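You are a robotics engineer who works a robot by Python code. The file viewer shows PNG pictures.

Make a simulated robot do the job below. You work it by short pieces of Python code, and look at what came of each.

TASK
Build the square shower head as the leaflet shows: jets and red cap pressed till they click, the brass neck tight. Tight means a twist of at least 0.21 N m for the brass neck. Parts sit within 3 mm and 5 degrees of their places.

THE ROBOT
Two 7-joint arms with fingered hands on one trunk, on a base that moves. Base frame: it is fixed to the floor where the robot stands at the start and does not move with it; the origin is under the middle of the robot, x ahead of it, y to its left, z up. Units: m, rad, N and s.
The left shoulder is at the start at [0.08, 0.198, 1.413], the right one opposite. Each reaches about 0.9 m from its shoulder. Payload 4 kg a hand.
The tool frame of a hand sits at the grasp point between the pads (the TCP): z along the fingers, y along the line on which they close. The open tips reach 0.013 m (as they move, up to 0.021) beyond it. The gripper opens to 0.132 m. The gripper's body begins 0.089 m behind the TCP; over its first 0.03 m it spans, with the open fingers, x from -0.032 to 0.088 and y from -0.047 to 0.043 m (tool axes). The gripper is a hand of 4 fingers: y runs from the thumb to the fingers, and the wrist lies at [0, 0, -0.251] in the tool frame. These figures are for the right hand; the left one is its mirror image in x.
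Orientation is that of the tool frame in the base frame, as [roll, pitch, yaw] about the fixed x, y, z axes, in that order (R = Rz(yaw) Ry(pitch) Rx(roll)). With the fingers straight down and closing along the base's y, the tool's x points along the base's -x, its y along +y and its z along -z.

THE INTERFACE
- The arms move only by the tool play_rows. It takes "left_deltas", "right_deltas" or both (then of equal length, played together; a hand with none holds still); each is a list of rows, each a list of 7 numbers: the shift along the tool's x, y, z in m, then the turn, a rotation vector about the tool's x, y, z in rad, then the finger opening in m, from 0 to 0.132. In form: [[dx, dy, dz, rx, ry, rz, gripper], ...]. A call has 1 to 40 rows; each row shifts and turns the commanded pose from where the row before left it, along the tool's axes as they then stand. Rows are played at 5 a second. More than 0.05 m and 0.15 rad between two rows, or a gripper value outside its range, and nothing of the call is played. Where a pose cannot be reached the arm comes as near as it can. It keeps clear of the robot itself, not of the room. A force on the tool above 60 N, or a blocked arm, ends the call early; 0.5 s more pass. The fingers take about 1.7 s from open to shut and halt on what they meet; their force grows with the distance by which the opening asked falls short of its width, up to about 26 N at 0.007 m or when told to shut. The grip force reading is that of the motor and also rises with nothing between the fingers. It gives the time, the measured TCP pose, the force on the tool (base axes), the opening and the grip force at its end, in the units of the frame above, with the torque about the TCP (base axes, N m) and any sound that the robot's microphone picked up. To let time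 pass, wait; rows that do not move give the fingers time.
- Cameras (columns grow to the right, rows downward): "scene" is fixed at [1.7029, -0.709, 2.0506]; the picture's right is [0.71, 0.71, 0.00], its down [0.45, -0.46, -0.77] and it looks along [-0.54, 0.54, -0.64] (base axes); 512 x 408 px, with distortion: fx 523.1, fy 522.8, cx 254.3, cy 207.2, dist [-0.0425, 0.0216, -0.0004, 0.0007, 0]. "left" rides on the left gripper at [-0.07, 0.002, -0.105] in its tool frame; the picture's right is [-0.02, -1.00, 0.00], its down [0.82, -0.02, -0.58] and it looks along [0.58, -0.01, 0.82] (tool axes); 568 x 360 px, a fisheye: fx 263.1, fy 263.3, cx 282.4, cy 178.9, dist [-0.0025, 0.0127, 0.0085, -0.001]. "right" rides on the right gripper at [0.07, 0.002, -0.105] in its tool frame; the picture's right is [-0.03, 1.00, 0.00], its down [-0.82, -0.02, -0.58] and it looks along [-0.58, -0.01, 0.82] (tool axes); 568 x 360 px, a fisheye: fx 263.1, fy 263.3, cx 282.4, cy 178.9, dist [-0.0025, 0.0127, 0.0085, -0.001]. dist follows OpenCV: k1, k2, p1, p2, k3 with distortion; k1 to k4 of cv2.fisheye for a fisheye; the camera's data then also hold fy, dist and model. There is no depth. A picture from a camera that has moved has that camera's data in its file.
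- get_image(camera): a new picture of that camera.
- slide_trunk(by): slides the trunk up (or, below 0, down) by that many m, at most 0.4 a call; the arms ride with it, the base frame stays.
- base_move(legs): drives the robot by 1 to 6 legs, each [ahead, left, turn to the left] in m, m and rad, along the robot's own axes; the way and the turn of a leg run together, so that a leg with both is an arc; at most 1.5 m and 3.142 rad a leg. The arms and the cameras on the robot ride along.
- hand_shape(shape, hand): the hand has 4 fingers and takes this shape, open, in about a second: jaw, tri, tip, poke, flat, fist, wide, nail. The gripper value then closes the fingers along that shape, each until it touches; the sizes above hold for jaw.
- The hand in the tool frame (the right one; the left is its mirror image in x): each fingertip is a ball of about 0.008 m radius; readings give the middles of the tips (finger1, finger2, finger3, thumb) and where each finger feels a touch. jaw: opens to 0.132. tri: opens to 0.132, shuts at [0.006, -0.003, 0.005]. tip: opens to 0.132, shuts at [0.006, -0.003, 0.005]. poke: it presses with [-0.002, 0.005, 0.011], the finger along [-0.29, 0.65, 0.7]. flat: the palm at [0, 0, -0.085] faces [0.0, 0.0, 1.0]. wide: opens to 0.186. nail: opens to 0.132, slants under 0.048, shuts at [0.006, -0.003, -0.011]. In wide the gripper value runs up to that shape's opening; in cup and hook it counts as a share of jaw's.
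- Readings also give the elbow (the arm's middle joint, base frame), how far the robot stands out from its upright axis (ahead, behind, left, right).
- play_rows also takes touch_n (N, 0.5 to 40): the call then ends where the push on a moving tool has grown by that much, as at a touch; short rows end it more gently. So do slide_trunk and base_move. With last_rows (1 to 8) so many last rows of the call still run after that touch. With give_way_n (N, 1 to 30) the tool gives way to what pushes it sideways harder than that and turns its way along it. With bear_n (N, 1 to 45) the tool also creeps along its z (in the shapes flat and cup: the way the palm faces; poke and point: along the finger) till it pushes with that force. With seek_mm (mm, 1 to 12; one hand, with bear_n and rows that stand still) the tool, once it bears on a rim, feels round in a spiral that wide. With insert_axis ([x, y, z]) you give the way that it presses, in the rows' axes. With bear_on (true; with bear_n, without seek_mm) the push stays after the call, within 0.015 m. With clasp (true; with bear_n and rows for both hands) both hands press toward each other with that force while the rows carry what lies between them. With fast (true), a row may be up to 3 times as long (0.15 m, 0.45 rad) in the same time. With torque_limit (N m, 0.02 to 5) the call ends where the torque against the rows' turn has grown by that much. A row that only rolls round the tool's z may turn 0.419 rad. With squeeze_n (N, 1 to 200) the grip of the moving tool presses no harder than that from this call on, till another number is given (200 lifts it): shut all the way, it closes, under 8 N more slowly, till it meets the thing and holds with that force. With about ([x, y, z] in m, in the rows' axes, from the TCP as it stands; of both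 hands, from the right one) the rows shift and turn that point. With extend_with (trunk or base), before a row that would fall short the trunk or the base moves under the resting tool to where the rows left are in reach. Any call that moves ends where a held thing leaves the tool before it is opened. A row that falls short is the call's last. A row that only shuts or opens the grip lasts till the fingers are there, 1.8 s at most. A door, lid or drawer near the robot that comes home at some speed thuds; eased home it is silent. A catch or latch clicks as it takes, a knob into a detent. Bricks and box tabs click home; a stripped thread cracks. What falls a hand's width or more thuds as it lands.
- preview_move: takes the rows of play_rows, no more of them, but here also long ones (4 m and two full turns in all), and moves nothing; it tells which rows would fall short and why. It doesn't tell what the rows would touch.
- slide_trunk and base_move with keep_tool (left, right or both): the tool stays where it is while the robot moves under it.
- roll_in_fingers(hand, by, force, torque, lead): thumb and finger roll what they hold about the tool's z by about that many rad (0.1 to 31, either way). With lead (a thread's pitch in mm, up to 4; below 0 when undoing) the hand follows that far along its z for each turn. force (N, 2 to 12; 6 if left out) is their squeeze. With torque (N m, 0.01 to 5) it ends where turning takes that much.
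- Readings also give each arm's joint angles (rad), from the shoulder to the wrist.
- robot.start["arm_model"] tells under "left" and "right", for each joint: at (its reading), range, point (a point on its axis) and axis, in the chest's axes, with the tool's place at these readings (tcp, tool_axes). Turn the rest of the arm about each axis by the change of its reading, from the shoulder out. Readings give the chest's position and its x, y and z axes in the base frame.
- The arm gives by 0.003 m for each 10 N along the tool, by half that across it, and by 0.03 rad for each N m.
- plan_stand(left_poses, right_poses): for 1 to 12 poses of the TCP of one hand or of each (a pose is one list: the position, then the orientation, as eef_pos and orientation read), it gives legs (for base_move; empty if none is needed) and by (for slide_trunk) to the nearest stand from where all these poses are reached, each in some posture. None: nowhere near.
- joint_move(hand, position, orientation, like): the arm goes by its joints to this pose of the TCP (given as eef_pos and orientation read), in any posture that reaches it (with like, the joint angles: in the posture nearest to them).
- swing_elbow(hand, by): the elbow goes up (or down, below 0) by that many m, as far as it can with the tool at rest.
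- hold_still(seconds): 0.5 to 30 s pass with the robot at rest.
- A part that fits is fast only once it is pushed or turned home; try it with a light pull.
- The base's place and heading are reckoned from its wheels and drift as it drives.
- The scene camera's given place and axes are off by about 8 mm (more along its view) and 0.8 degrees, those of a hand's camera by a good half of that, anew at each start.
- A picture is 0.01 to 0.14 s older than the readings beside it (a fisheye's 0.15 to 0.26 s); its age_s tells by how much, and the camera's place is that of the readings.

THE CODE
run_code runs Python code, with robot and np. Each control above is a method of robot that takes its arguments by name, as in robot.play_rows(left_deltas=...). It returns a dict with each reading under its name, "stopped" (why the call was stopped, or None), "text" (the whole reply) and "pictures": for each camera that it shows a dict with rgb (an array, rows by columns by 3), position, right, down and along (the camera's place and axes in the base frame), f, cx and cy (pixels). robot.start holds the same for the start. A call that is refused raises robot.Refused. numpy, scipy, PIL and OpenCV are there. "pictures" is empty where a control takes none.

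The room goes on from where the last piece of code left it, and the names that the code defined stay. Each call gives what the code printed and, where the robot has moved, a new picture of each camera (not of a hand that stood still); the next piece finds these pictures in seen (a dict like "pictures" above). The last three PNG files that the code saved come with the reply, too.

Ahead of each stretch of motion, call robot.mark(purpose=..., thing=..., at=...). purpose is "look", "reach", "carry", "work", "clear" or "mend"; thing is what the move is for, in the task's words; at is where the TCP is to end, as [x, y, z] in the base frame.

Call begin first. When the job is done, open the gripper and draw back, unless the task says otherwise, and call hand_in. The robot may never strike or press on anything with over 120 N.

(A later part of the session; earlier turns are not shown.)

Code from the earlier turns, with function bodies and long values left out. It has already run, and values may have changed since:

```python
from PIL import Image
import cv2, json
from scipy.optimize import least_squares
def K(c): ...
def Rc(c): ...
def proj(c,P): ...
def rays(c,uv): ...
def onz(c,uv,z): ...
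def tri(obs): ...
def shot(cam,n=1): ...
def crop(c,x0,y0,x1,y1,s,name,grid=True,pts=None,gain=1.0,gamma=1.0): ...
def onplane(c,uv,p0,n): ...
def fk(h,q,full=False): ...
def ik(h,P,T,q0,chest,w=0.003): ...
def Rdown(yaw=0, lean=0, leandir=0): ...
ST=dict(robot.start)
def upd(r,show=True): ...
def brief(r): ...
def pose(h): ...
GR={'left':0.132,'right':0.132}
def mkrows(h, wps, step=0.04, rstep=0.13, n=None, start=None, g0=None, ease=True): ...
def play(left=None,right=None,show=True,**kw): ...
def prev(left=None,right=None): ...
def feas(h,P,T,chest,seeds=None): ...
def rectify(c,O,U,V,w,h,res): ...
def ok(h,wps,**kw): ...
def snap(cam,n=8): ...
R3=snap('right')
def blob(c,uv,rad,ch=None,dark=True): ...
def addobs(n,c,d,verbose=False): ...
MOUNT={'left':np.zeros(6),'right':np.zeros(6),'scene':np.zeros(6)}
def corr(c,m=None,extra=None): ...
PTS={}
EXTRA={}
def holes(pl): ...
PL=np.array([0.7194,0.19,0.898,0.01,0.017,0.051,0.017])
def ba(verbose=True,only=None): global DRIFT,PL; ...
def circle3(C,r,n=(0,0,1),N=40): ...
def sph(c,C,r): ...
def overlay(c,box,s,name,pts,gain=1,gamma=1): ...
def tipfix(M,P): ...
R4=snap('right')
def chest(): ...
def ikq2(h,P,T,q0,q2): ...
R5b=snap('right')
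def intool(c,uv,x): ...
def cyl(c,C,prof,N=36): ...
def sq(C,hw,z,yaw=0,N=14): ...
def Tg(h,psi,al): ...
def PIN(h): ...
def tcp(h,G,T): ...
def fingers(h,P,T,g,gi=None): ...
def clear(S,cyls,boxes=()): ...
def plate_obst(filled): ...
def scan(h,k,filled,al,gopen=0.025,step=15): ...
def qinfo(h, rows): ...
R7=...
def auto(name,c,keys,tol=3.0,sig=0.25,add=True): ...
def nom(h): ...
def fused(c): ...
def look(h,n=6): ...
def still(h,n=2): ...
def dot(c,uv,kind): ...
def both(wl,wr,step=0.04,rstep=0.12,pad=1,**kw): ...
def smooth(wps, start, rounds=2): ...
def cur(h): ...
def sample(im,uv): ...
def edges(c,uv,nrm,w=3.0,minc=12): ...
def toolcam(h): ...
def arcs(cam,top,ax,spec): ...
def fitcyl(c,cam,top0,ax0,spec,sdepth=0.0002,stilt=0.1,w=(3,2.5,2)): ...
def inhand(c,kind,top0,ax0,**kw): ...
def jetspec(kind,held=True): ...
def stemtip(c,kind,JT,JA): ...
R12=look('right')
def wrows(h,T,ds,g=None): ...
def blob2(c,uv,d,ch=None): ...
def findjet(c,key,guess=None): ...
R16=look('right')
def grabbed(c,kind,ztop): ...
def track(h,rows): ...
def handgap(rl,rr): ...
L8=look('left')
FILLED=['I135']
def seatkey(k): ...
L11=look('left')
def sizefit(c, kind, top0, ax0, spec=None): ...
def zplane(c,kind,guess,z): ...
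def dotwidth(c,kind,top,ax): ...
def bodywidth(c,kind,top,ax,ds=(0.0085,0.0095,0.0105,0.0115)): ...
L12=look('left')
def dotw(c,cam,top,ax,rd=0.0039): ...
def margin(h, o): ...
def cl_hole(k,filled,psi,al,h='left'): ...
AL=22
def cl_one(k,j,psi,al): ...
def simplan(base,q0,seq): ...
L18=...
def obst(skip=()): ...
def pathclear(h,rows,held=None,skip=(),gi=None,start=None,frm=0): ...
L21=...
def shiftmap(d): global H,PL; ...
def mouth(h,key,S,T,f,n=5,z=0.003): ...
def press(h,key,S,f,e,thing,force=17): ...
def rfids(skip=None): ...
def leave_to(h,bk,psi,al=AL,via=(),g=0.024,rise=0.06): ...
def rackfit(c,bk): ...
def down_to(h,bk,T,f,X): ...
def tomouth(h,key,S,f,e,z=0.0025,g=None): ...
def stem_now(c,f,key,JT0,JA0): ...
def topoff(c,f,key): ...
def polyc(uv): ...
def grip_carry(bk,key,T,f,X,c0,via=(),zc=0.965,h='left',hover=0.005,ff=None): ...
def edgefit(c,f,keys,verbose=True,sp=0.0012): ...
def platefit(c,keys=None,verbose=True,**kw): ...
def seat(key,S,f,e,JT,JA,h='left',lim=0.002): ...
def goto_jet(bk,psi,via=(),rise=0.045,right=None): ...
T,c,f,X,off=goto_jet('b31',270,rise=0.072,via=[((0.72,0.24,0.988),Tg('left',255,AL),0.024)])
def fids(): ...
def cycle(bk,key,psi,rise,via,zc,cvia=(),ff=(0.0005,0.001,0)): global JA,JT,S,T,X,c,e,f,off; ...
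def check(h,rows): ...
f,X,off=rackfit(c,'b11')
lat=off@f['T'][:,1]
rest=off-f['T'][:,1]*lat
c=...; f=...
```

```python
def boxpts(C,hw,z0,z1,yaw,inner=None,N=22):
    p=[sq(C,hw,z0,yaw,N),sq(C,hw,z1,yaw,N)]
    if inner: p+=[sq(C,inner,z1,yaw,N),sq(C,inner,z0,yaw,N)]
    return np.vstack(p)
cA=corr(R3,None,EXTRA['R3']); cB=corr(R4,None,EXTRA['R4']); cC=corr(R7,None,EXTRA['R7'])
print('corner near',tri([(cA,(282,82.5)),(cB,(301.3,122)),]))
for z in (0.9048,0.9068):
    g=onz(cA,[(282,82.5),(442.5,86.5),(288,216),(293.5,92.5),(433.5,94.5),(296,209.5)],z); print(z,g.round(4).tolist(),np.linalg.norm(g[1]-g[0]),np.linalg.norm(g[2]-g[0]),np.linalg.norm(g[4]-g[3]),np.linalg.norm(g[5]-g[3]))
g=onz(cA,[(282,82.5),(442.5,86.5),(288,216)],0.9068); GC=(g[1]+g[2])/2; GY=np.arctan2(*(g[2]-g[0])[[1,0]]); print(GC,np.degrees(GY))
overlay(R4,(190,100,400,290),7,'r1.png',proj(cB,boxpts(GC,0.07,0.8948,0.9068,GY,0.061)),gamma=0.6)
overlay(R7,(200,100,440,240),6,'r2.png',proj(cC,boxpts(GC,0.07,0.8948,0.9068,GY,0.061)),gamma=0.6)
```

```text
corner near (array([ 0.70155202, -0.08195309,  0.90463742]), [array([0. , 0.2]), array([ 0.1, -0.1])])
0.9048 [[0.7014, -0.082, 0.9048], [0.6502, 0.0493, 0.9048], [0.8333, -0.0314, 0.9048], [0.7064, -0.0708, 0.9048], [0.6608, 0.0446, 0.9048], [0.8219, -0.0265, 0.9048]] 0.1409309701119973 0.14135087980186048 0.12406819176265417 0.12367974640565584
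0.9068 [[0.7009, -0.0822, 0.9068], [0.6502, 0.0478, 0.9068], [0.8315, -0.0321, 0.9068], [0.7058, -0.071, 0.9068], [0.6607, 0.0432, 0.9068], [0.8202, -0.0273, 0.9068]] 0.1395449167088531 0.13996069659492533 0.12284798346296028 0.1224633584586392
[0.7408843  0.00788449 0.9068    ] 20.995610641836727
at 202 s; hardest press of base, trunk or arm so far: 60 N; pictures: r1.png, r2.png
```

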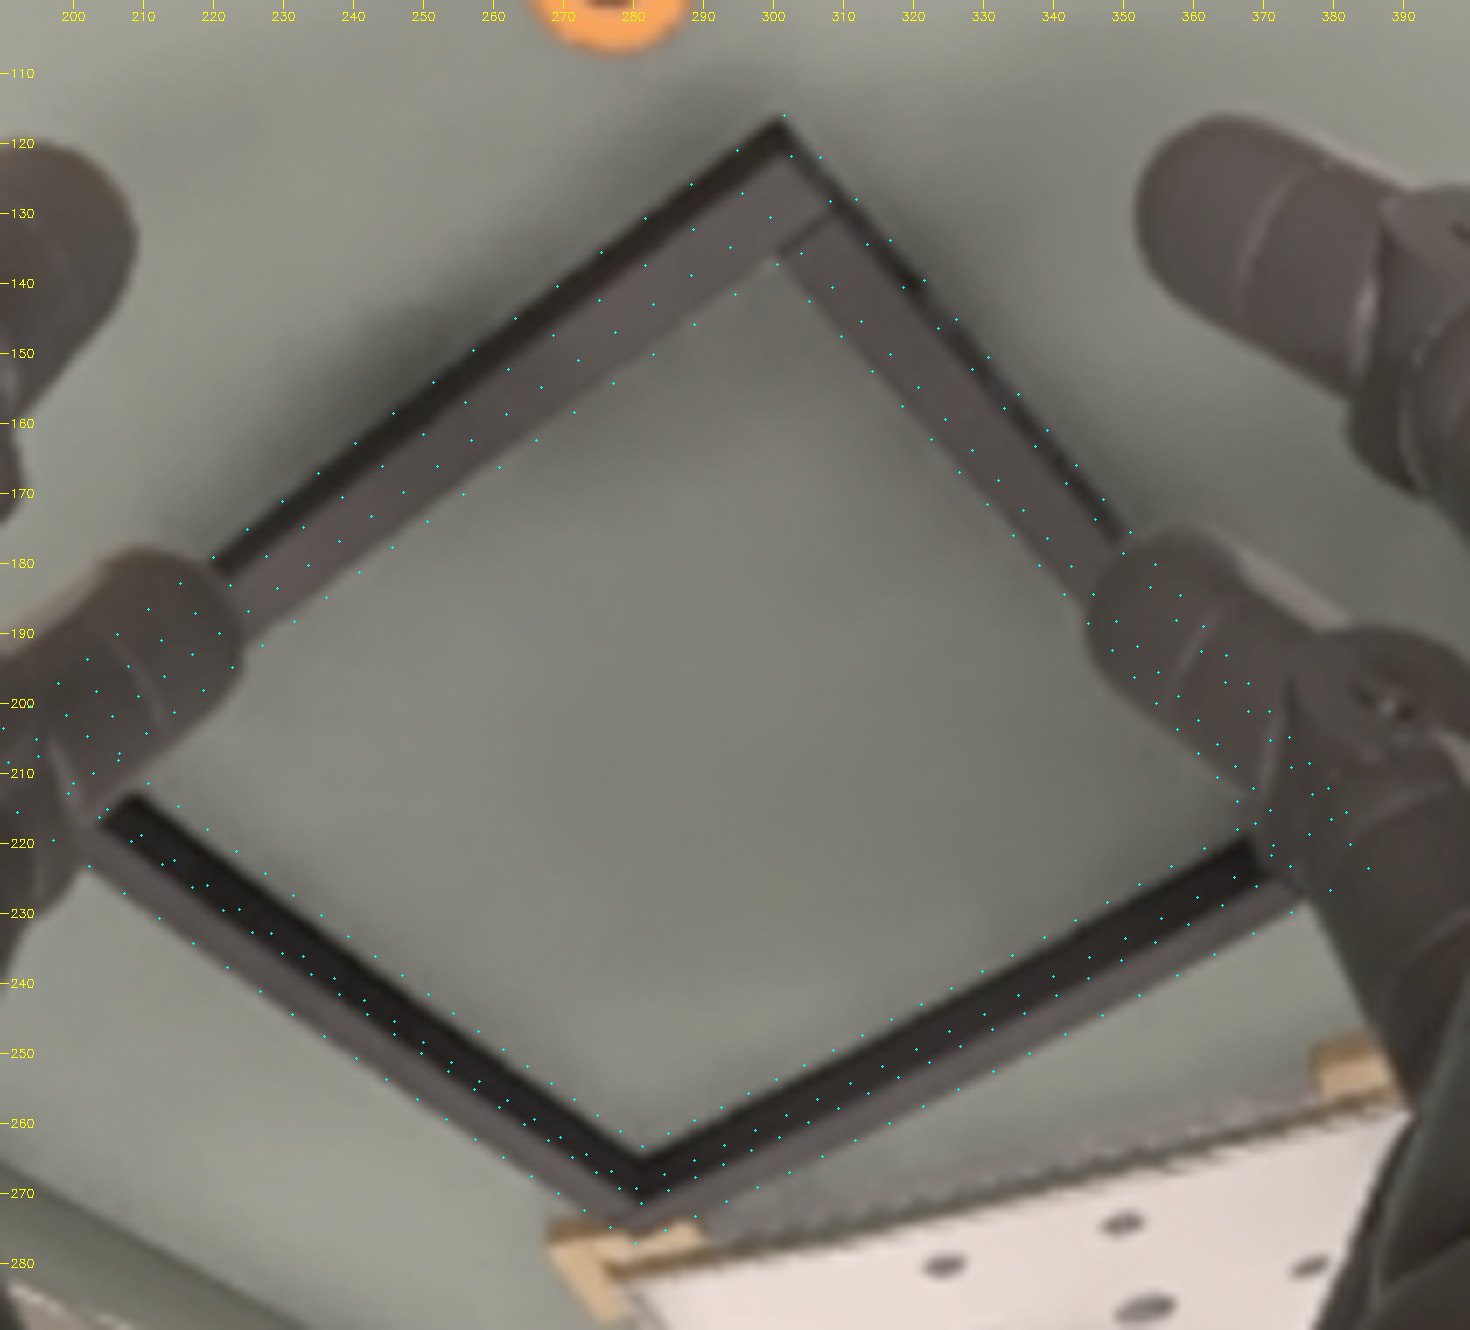

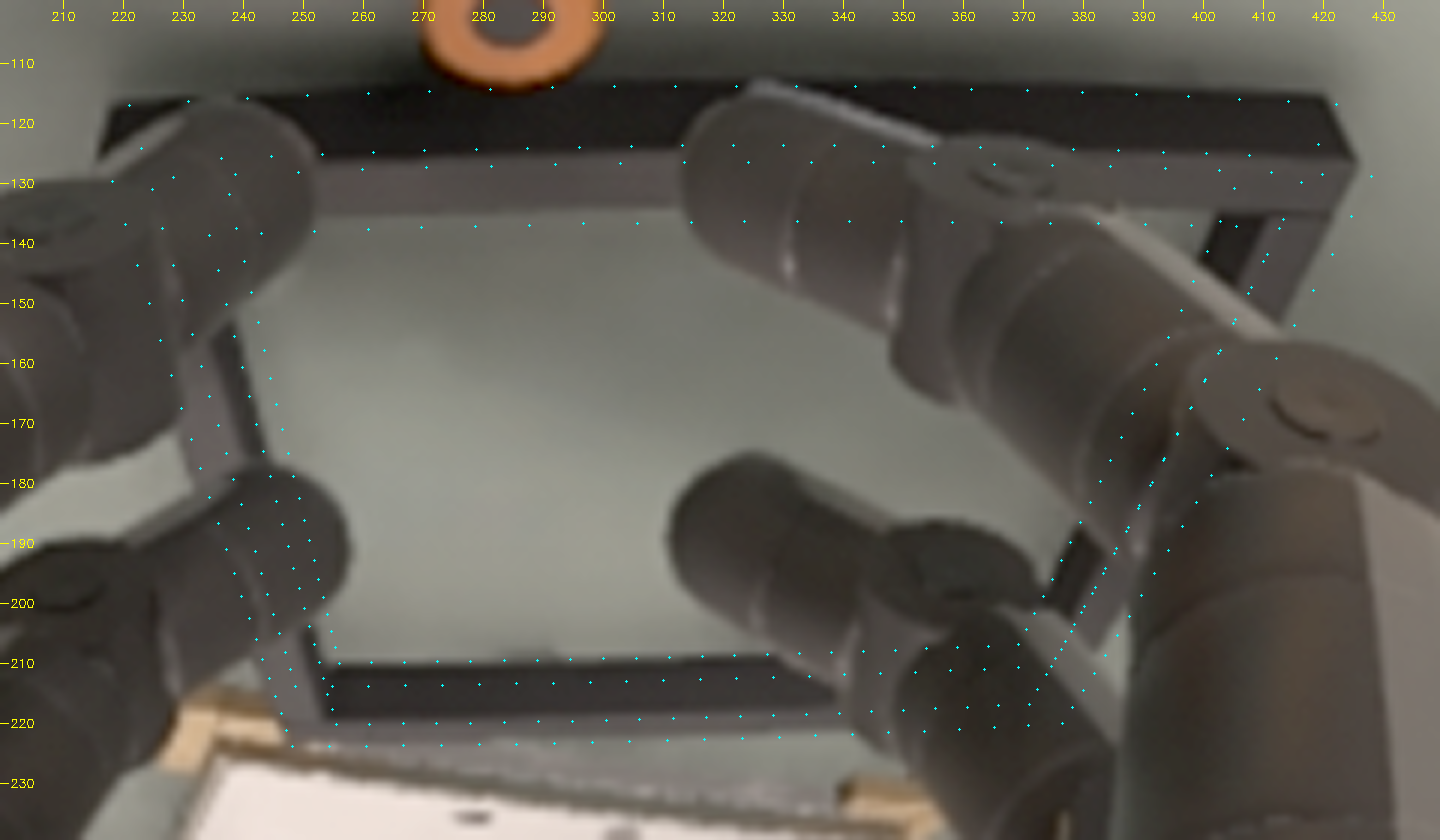

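```python
def fingermask(c,grow=1.25):
    h=c['hand']; cam=toolcam(h); m=np.zeros((360,568),np.uint8); tips=c['tips']
    for t in tips:
        s=np.sign(t[1]); g=abs(t[1])
        mid=np.interp(g,[0.008,0.025,0.074,0.10],[0.024,0.038,0.078,0.092]); pip=np.interp(g,[0.008,0.025,0.074,0.10],[0.040,0.048,0.066,0.072])
        nodes=np.array([[t[0],t[1],t[2],0.008],[t[0],s*mid,t[2]-0.023,0.013],[t[0],s*pip,-0.05,0.016],[t[0],s*0.042,-0.09,0.018]])
        for a,b in zip(nodes[:-1],nodes[1:]):
            for u in np.linspace(0,1,8):
                n=a+(b-a)*u; cv2.fillPoly(m,[np.round(sph(cam,n[:3],n[3]*grow)).astype(np.int32)],1)
    m[308:]=1; yy,xx=np.mgrid[:360,:568]; m[np.hypot(xx-282,yy-179)>288]=1; m[:3]=1; m[:,:3]=1; m[:,-3:]=1
    return m>0
def sides(C,yaw,hw,z,which,camp,n=16,lim=0.85,tilt=None):
    # which: 'all', 'facing' (outer face seen), 'away' (inner face seen)
    out=[]
    for k in range(4):
        a=yaw+k*np.pi/2; nr=np.array([np.cos(a),np.sin(a),0]); tg=np.array([-nr[1],nr[0],0]); M=np.array([C[0],C[1],z])+nr*hw
        fac=(camp-M)@nr
        if which=='facing' and fac<0.02 or which=='away' and fac>-0.02 or which=='notfacing' and fac>0: continue
        out.append((k,M+np.linspace(-lim,lim,n)[:,None]*hw*tg,tg))
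    return out
def fitmodel(pics,model,x0,sig,ws=(2.5,2.0,1.6),minc=8):
    # pics: list of (picture,camera); model(x,campos,ref)-> (points,tangents)
    x=np.array(x0,float); sig=np.array(sig,float); masks=[fingermask(c) if 'hand' in c else np.zeros((408,512),bool) for c,_ in pics]
    for w in ws:
        ref=x.copy(); D=[]
        for (c,cam),m in zip(pics,masks):
            P,Tn=model(x,cam['position'],ref); uv=proj(cam,P); t=proj(cam,P+Tn*1e-4)-uv; t/=np.linalg.norm(t,axis=1)[:,None]; n=np.c_[t[:,1],-t[:,0]]
            ui=np.clip(np.round(uv).astype(int),0,[m.shape[1]-1,m.shape[0]-1]); vis=~m[ui[:,1],ui[:,0]]
            off,okk=edges(c,uv,n,w,minc); D.append((cam,vis&okk,uv+off[:,None]*n,n))
        def g(y):
            return np.concatenate([((proj(cam,model(y,cam['position'],ref)[0])-U)*n).sum(1)[k]/0.4 for cam,k,U,n in D]+[(y-x0)/sig])
        r=least_squares(g,x,x_scale=np.minimum(sig,0.002),loss='cauchy'); x=r.x
    sd=np.sqrt(np.diag(np.linalg.pinv(r.jac.T@r.jac)))
    print('pts',[int(k.sum()) for _,k,_,_ in D],'med',round(np.median(np.abs(r.fun[:-len(x)]))*0.4,2),'x',x.round(4),'sd',(sd*1000).round(1)); return x
def collect(specs,x_c,ref_c,camp):
    P=[];Tn=[]
    for (hw,z,which),(hwr,zr,_) in zip(specs[0],specs[1]):
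        keep=[k for k,_,_ in sides(ref_c[:2],ref_c[2],hwr,zr,which,camp)]
        for k,p,t in sides(x_c[:2],x_c[2],hw,z,'all',camp):
            if k in keep: P.append(p); Tn.append(np.tile(t,(len(p),1)))
    return np.vstack(P),np.vstack(Tn)
def gasket_model(x,camp,ref):
    sp=lambda y:[(y[3],y[5],'all'),(y[4],y[5],'all'),(y[3],y[6],'facing'),(y[4],y[6],'away')]
    return collect((sp(x),sp(ref)),x[:3],ref[:3],camp)
GX=fitmodel([(R3,cA),(R4,cB),(R5b,corr(R5b,None,EXTRA['R5'])),(R7,cC)],gasket_model,[0.7413,0.0085,GY,0.0703,0.062,0.906,0.8948],[0.005,0.005,0.05,0.003,0.003,0.003,0.003])
overlay(R4,(190,100,400,290),6,'r1.png',proj(cB,gasket_model(GX,cB['position'],GX)[0]),gamma=0.6)
```

```text
pts [132, 120, 32, 51] med 0.13 x [0.7419 0.0098 0.3707 0.0712 0.0625 0.9048 0.8934] sd [0.1 0.1 1.  0.1 0.1 0.1 0.1]
at 202 s; hardest press of base, trunk or arm so far: 60 N; pictures: r1.png
```

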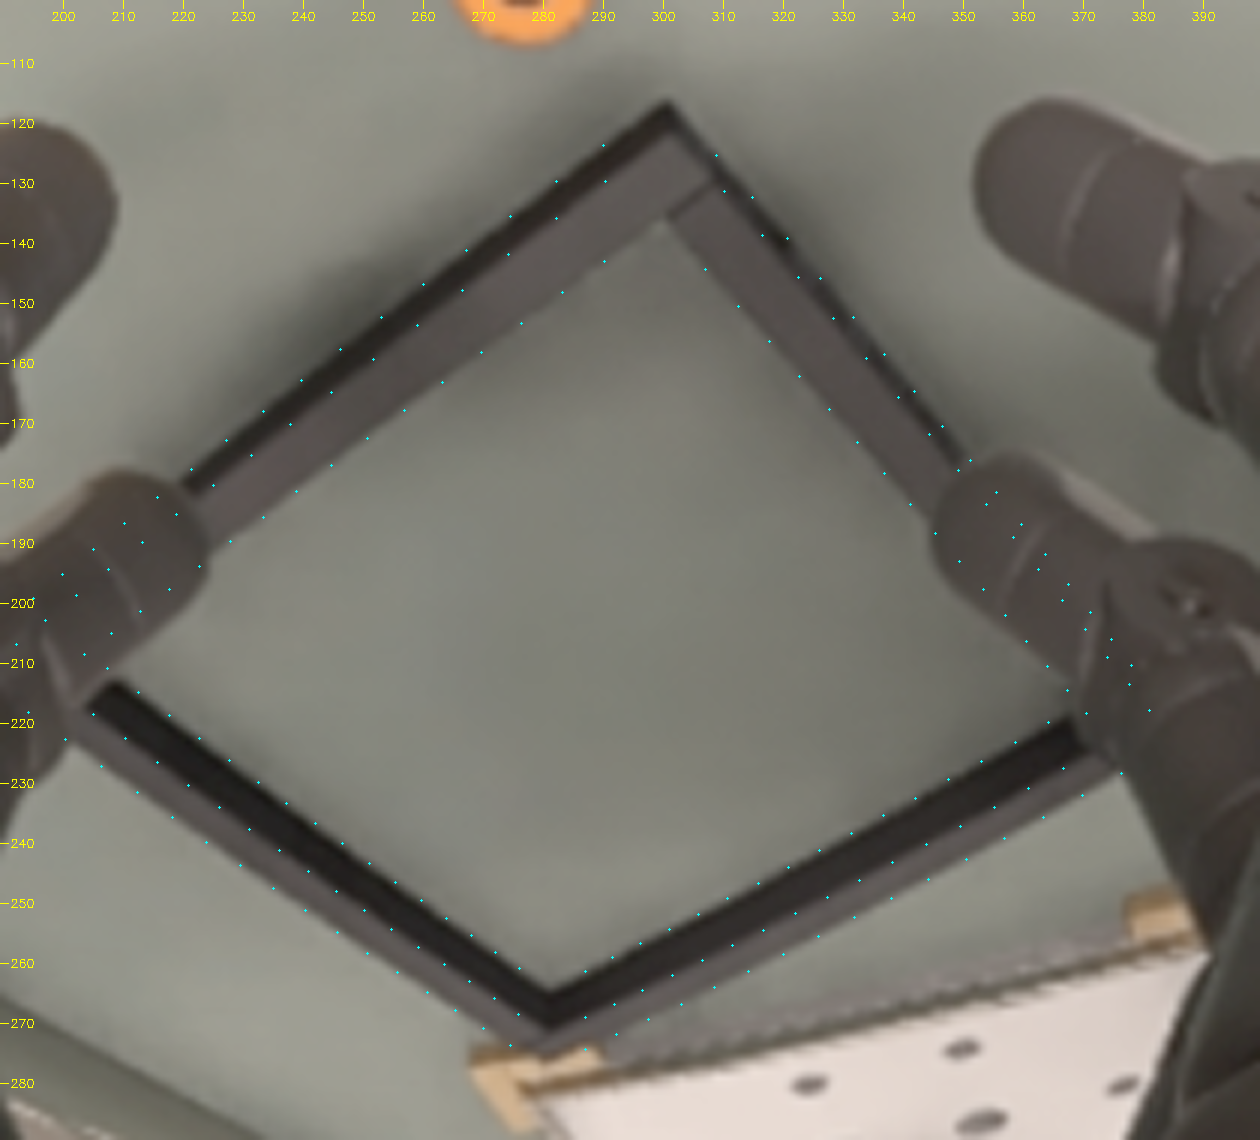

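```python
def rim_model(x,camp,ref):
    sp=lambda y:[(y[3],y[5],'all'),(y[4],y[5],'all'),(y[4],PL[2],'away')]
    return collect((sp(x),sp(ref)),x[:3],ref[:3],camp)
_F=list(FILLED)
def withfill(c,fl):
    FILLED[:]=fl; f=platefit(c,fids(),verbose=False); FILLED[:]=_F; return f
pics=[(R12,withfill(R12,[])),(R16,withfill(R16,['I135'])),(L11,withfill(L11,['I135','I45'])),(L21,withfill(L21,['I135','I45','I315'])),(L18,withfill(L18,['I135','I45','I315']))]
fids()
RX=fitmodel(pics,rim_model,[PL[0],PL[1],PL[3],0.075,0.072,PL[2]+0.0045],[0.002,0.002,0.02,0.002,0.002,0.002],ws=(1.8,1.5,1.3)); print(PL)
overlay(L18,(270,30,490,200),7,'l1.png',proj(pics[4][1],rim_model(RX,pics[4][1]['position'],RX)[0]))
crop(L12,170,0,420,200,6,'l2.png'); crop(L8,0,80,190,240,7,'l3.png')
```

```text
pts [78, 96, 106, 79, 97] med 0.21 x [0.7154 0.1866 0.0031 0.0747 0.0723 0.9042] sd [0.  0.  0.6 0.  0.  0.1]
[0.71547292 0.18659783 0.8988265  0.00215344 0.01691968 0.0510179
 0.01697697]
at 202 s; hardest press of base, trunk or arm so far: 60 N; pictures: l1.png, l2.png, l3.png
```

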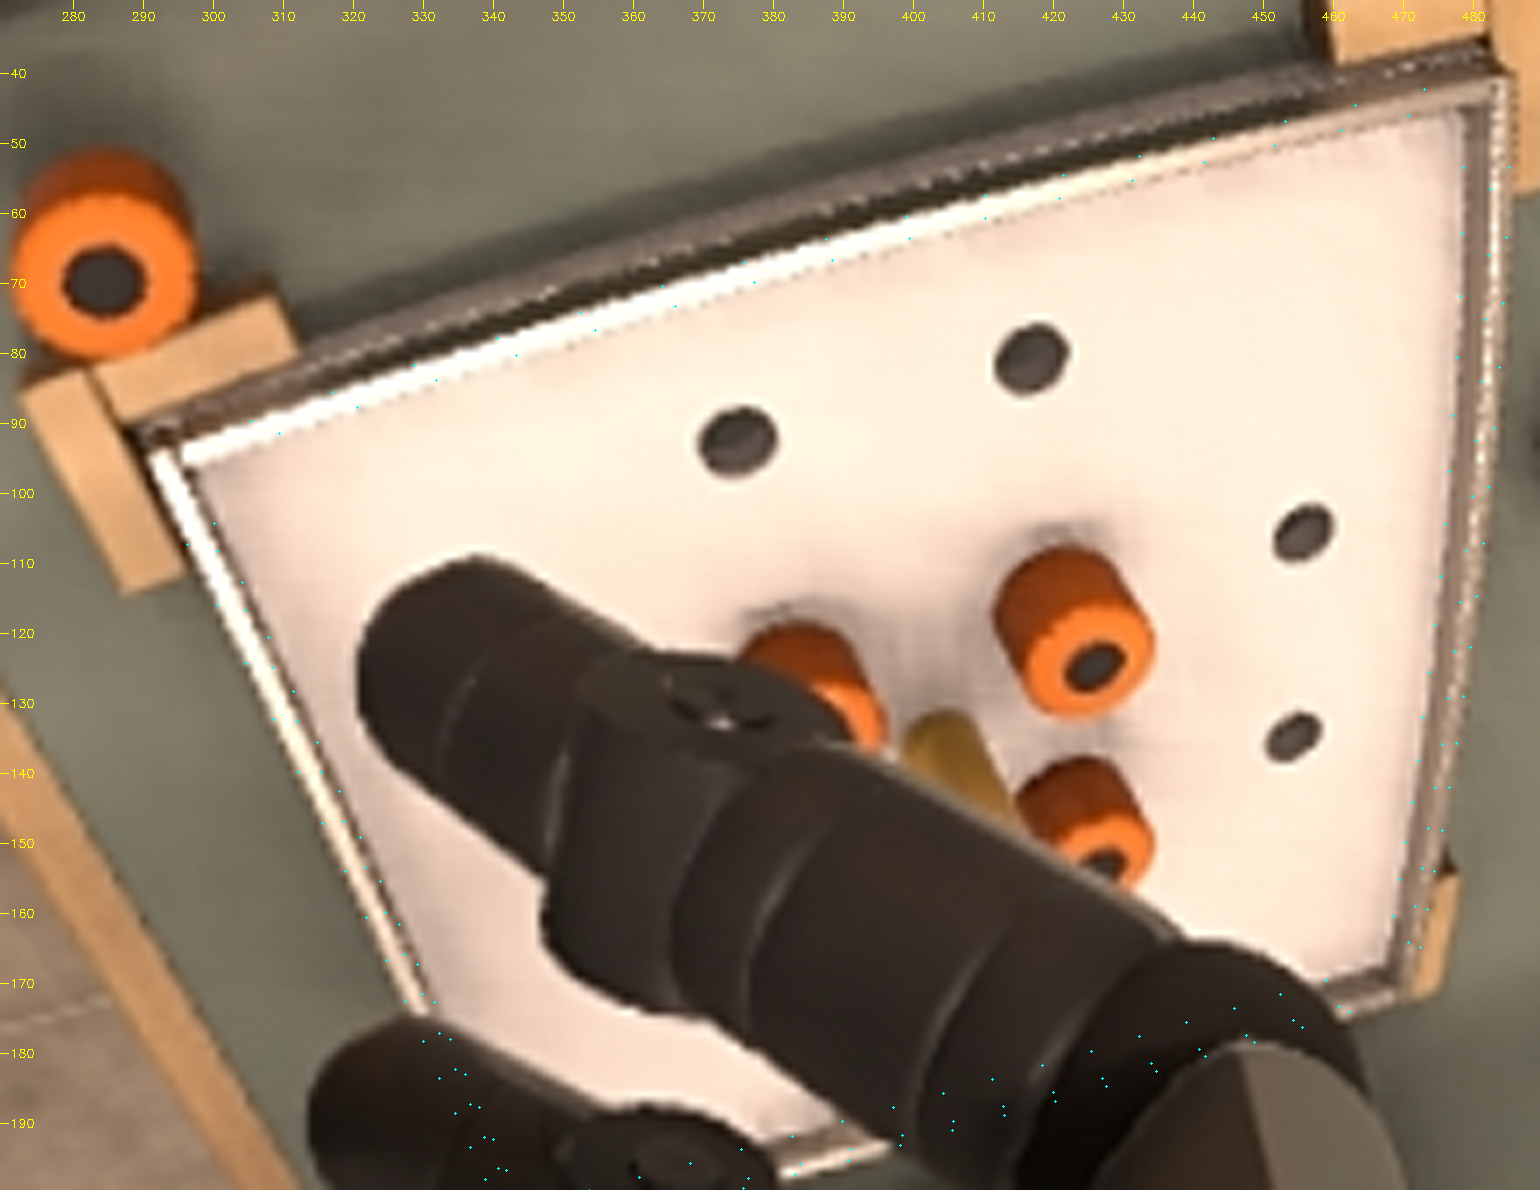

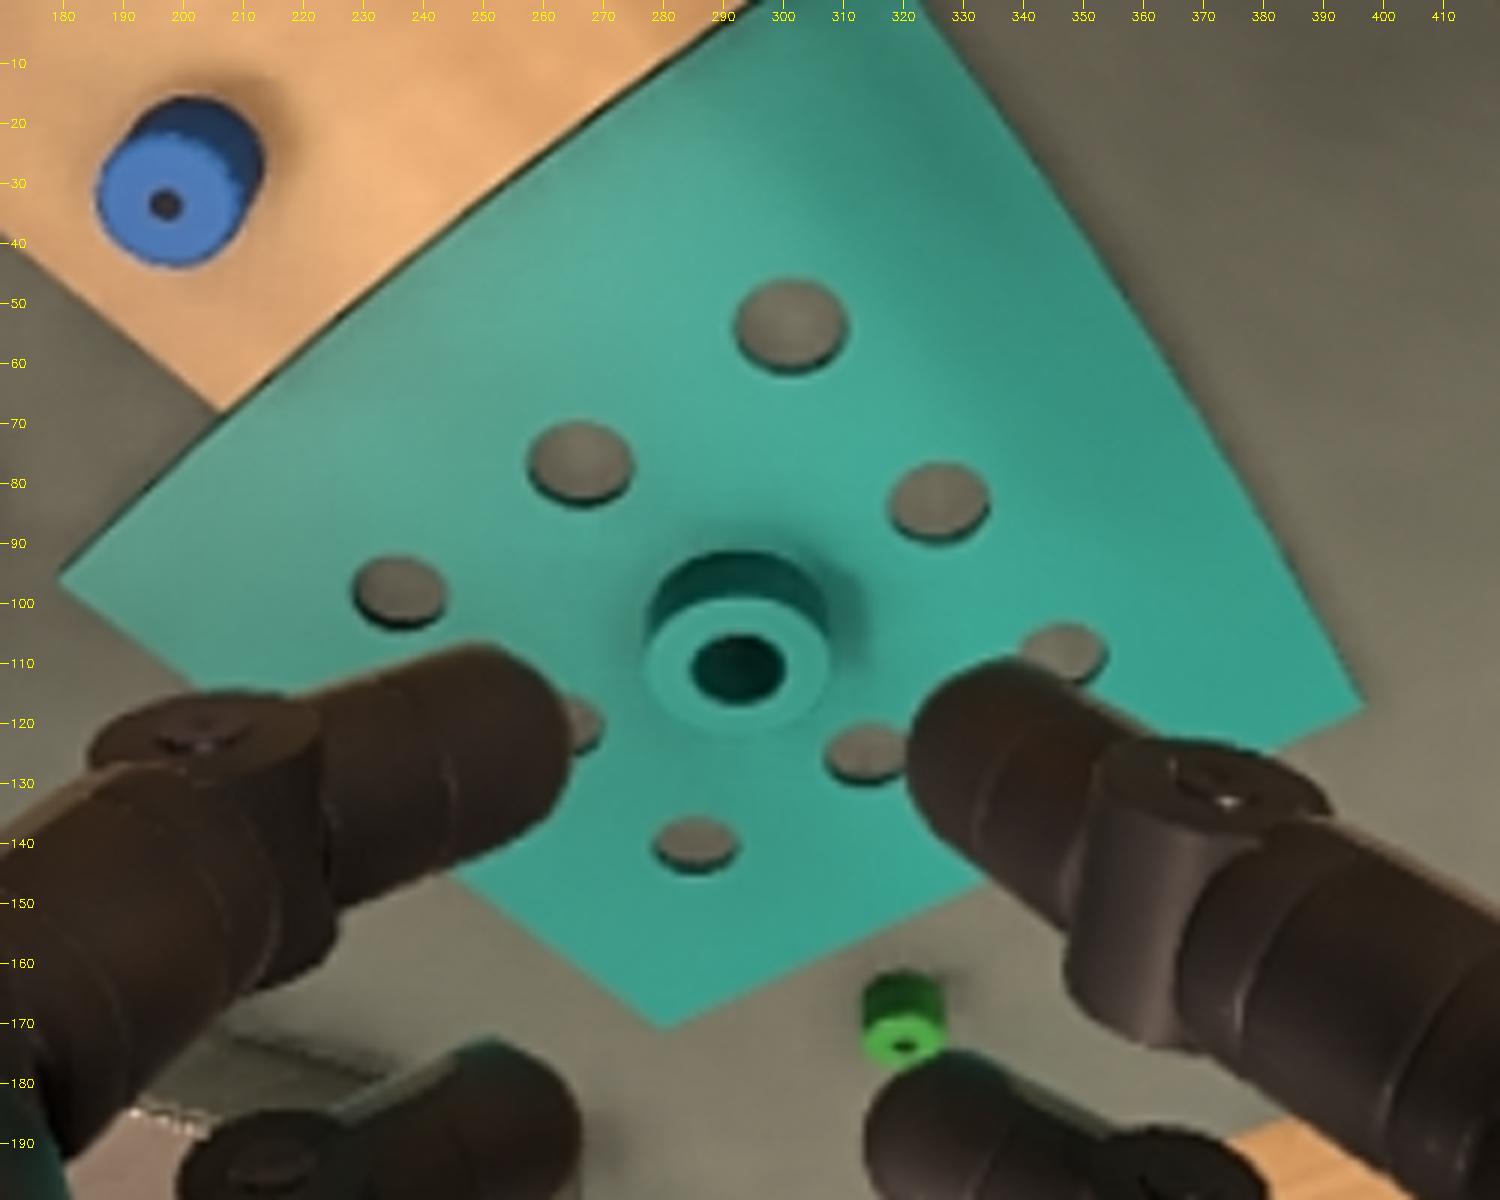

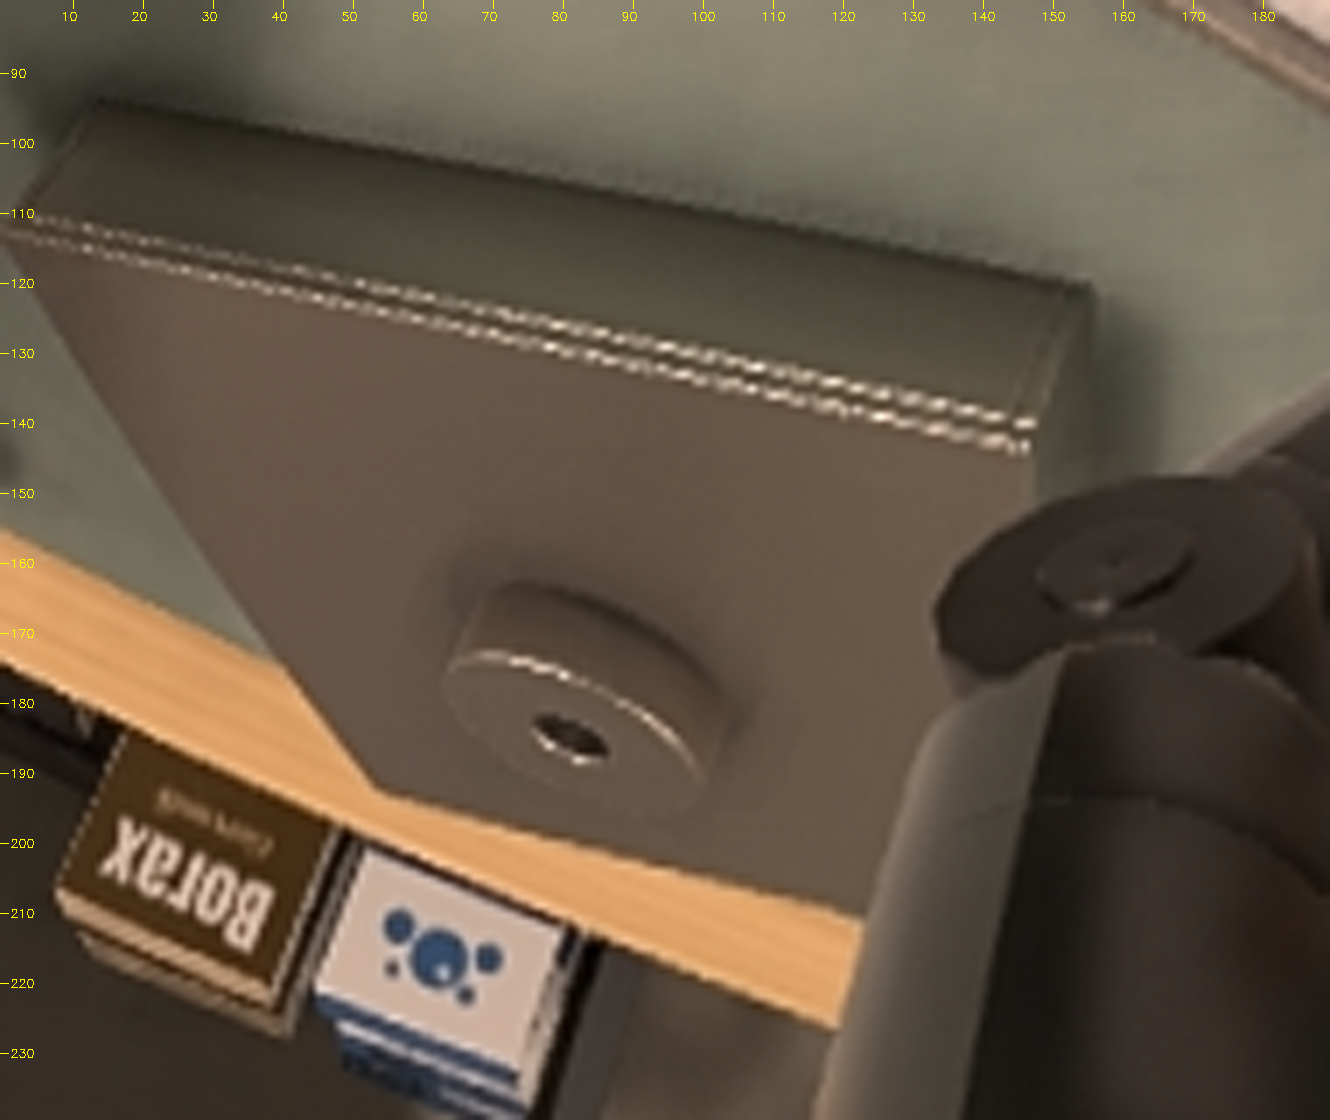

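```python
import inspect
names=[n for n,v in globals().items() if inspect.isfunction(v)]
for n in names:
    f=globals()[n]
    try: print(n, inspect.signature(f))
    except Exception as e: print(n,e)
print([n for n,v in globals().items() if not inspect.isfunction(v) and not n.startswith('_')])
```

```text
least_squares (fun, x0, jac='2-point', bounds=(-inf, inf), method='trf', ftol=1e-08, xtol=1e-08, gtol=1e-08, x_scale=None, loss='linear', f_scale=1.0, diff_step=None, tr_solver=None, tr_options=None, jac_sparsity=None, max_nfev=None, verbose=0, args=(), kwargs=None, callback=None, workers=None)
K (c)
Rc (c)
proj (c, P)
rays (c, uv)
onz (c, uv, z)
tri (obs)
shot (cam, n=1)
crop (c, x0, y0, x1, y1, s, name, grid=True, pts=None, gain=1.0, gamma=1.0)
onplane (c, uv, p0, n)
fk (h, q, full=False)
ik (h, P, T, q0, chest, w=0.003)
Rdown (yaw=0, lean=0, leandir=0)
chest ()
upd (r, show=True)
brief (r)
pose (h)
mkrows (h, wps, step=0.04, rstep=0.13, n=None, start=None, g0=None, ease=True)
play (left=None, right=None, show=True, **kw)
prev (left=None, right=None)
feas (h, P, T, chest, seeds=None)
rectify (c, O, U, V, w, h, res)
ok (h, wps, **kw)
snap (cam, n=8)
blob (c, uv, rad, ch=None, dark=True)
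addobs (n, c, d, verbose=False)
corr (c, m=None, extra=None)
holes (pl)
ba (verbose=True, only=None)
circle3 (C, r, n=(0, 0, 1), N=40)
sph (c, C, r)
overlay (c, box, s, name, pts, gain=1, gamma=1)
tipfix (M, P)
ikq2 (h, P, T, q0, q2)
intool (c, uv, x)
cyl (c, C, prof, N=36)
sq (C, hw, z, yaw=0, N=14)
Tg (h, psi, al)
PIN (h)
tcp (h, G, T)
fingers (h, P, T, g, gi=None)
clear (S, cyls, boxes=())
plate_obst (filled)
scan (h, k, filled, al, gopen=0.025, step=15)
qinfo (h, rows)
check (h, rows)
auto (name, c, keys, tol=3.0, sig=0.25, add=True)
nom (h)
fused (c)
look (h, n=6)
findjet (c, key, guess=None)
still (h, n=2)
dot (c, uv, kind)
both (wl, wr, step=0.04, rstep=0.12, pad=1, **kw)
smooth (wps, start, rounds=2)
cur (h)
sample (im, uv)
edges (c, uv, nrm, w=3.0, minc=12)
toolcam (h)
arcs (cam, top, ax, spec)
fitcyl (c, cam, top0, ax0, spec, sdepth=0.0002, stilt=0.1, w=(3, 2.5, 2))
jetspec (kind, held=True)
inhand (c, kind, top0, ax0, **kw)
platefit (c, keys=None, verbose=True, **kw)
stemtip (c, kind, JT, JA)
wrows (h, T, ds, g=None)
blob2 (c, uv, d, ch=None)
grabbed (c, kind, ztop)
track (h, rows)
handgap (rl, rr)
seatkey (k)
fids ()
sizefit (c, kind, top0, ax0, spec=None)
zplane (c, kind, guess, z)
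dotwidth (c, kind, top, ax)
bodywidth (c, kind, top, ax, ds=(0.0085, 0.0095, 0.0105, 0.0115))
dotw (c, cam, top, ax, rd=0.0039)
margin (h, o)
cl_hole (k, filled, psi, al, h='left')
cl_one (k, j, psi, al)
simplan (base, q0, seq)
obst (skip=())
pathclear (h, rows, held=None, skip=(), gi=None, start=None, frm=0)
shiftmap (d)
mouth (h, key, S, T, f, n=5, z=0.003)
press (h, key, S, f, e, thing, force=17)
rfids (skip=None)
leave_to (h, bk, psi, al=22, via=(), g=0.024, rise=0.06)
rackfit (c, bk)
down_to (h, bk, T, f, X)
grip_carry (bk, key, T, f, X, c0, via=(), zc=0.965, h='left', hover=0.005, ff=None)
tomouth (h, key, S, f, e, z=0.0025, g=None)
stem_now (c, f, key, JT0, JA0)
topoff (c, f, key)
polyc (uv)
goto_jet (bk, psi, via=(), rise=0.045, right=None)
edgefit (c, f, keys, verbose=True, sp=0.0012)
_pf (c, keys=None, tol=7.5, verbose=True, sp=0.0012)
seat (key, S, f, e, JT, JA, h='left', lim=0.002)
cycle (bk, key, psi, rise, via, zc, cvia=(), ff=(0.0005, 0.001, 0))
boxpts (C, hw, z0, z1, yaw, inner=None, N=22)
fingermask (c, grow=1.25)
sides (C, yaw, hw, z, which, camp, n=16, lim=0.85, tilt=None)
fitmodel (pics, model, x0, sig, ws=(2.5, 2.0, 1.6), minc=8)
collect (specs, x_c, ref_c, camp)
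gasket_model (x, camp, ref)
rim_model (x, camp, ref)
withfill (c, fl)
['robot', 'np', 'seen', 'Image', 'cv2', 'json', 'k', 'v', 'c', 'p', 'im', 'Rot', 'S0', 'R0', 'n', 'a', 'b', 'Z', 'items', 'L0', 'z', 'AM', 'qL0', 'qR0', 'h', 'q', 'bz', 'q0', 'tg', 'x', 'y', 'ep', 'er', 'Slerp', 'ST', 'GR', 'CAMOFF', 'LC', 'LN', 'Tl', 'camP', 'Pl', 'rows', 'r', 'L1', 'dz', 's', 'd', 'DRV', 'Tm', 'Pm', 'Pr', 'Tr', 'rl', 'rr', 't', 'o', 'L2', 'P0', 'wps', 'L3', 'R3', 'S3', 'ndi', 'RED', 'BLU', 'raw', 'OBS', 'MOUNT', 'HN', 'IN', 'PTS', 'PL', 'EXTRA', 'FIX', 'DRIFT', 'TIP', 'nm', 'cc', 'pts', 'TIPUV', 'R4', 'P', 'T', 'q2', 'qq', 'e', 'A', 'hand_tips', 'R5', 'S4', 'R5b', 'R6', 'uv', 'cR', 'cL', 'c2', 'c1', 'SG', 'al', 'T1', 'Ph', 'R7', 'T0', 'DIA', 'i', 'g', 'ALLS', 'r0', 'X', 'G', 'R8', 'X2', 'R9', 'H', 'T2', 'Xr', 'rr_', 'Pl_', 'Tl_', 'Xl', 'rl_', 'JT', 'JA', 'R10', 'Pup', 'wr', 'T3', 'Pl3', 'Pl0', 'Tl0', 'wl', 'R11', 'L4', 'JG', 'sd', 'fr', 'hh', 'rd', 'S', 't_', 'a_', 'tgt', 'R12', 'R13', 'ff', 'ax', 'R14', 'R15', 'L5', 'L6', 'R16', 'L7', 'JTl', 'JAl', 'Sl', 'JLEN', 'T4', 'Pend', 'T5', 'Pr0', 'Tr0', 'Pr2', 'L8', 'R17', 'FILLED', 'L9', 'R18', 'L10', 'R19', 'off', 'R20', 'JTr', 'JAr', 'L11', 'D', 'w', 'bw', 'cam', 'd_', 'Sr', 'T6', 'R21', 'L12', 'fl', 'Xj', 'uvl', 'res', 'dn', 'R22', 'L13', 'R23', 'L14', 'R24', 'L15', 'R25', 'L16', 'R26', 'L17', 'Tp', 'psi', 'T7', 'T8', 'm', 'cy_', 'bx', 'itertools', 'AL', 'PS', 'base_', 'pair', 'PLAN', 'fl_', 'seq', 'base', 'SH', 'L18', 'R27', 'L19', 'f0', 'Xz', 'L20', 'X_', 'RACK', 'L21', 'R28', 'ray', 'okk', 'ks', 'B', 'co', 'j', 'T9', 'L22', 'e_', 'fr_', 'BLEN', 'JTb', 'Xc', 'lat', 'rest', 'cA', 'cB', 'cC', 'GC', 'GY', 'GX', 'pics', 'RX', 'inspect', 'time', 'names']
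at 202 s; hardest press of base, trunk or arm so far: 60 N; pictures: none, as the robot has not moved
```

```python
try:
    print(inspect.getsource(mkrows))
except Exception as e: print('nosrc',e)
cS=shot('scene',8); cLL=look('left'); cRR=look('right')
print(cS.keys())
Image.fromarray(np.clip(cS['rgb'],0,255).astype(np.uint8)).resize((1024,816),Image.LANCZOS).save('s.png')
Image.fromarray(np.clip(cLL['rgb'],0,255).astype(np.uint8)).resize((1136,720),Image.LANCZOS).save('l.png')
Image.fromarray(np.clip(cRR['rgb'],0,255).astype(np.uint8)).resize((1136,720),Image.LANCZOS).save('r.png')
print({k:(np.round(v,4).tolist() if isinstance(v,(list,np.ndarray)) and len(str(v))<400 else type(v)) for k,v in ST.items()})
print(GR, pose('left'),pose('right'))
print(GX,RX,PL)
print({k:np.round(v,4).tolist() for k,v in PTS.items() if k in('teal','cover','green','white','studtop','neck','cap')})
print(MOUNT)
```

```text
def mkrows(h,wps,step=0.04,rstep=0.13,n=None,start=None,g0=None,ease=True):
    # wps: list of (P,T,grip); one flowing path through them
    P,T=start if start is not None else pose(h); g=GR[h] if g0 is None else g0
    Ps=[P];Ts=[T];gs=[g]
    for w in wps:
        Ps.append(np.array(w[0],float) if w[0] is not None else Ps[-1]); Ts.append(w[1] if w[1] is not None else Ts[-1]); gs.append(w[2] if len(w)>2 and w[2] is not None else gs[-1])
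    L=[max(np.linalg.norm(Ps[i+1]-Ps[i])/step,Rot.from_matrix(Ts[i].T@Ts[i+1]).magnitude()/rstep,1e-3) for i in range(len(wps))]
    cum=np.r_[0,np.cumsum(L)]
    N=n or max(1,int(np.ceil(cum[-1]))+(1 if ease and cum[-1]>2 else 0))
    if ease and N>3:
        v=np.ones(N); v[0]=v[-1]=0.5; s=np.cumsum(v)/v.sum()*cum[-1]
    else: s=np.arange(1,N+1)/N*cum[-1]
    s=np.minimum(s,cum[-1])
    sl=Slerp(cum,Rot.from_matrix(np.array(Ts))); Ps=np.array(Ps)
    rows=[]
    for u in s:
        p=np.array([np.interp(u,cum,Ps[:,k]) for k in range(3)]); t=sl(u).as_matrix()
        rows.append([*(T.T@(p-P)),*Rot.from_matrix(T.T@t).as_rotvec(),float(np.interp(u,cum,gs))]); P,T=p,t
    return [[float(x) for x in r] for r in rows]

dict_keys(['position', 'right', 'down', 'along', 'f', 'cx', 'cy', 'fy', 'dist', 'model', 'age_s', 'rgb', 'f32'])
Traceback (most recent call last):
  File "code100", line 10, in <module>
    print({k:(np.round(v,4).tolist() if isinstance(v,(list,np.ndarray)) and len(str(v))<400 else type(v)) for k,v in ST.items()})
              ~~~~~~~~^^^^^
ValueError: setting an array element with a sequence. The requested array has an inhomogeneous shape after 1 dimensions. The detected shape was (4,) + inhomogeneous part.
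at 202 s; hardest press of base, trunk or arm so far: 60 N; pictures: s.png, l.png, r.png
```

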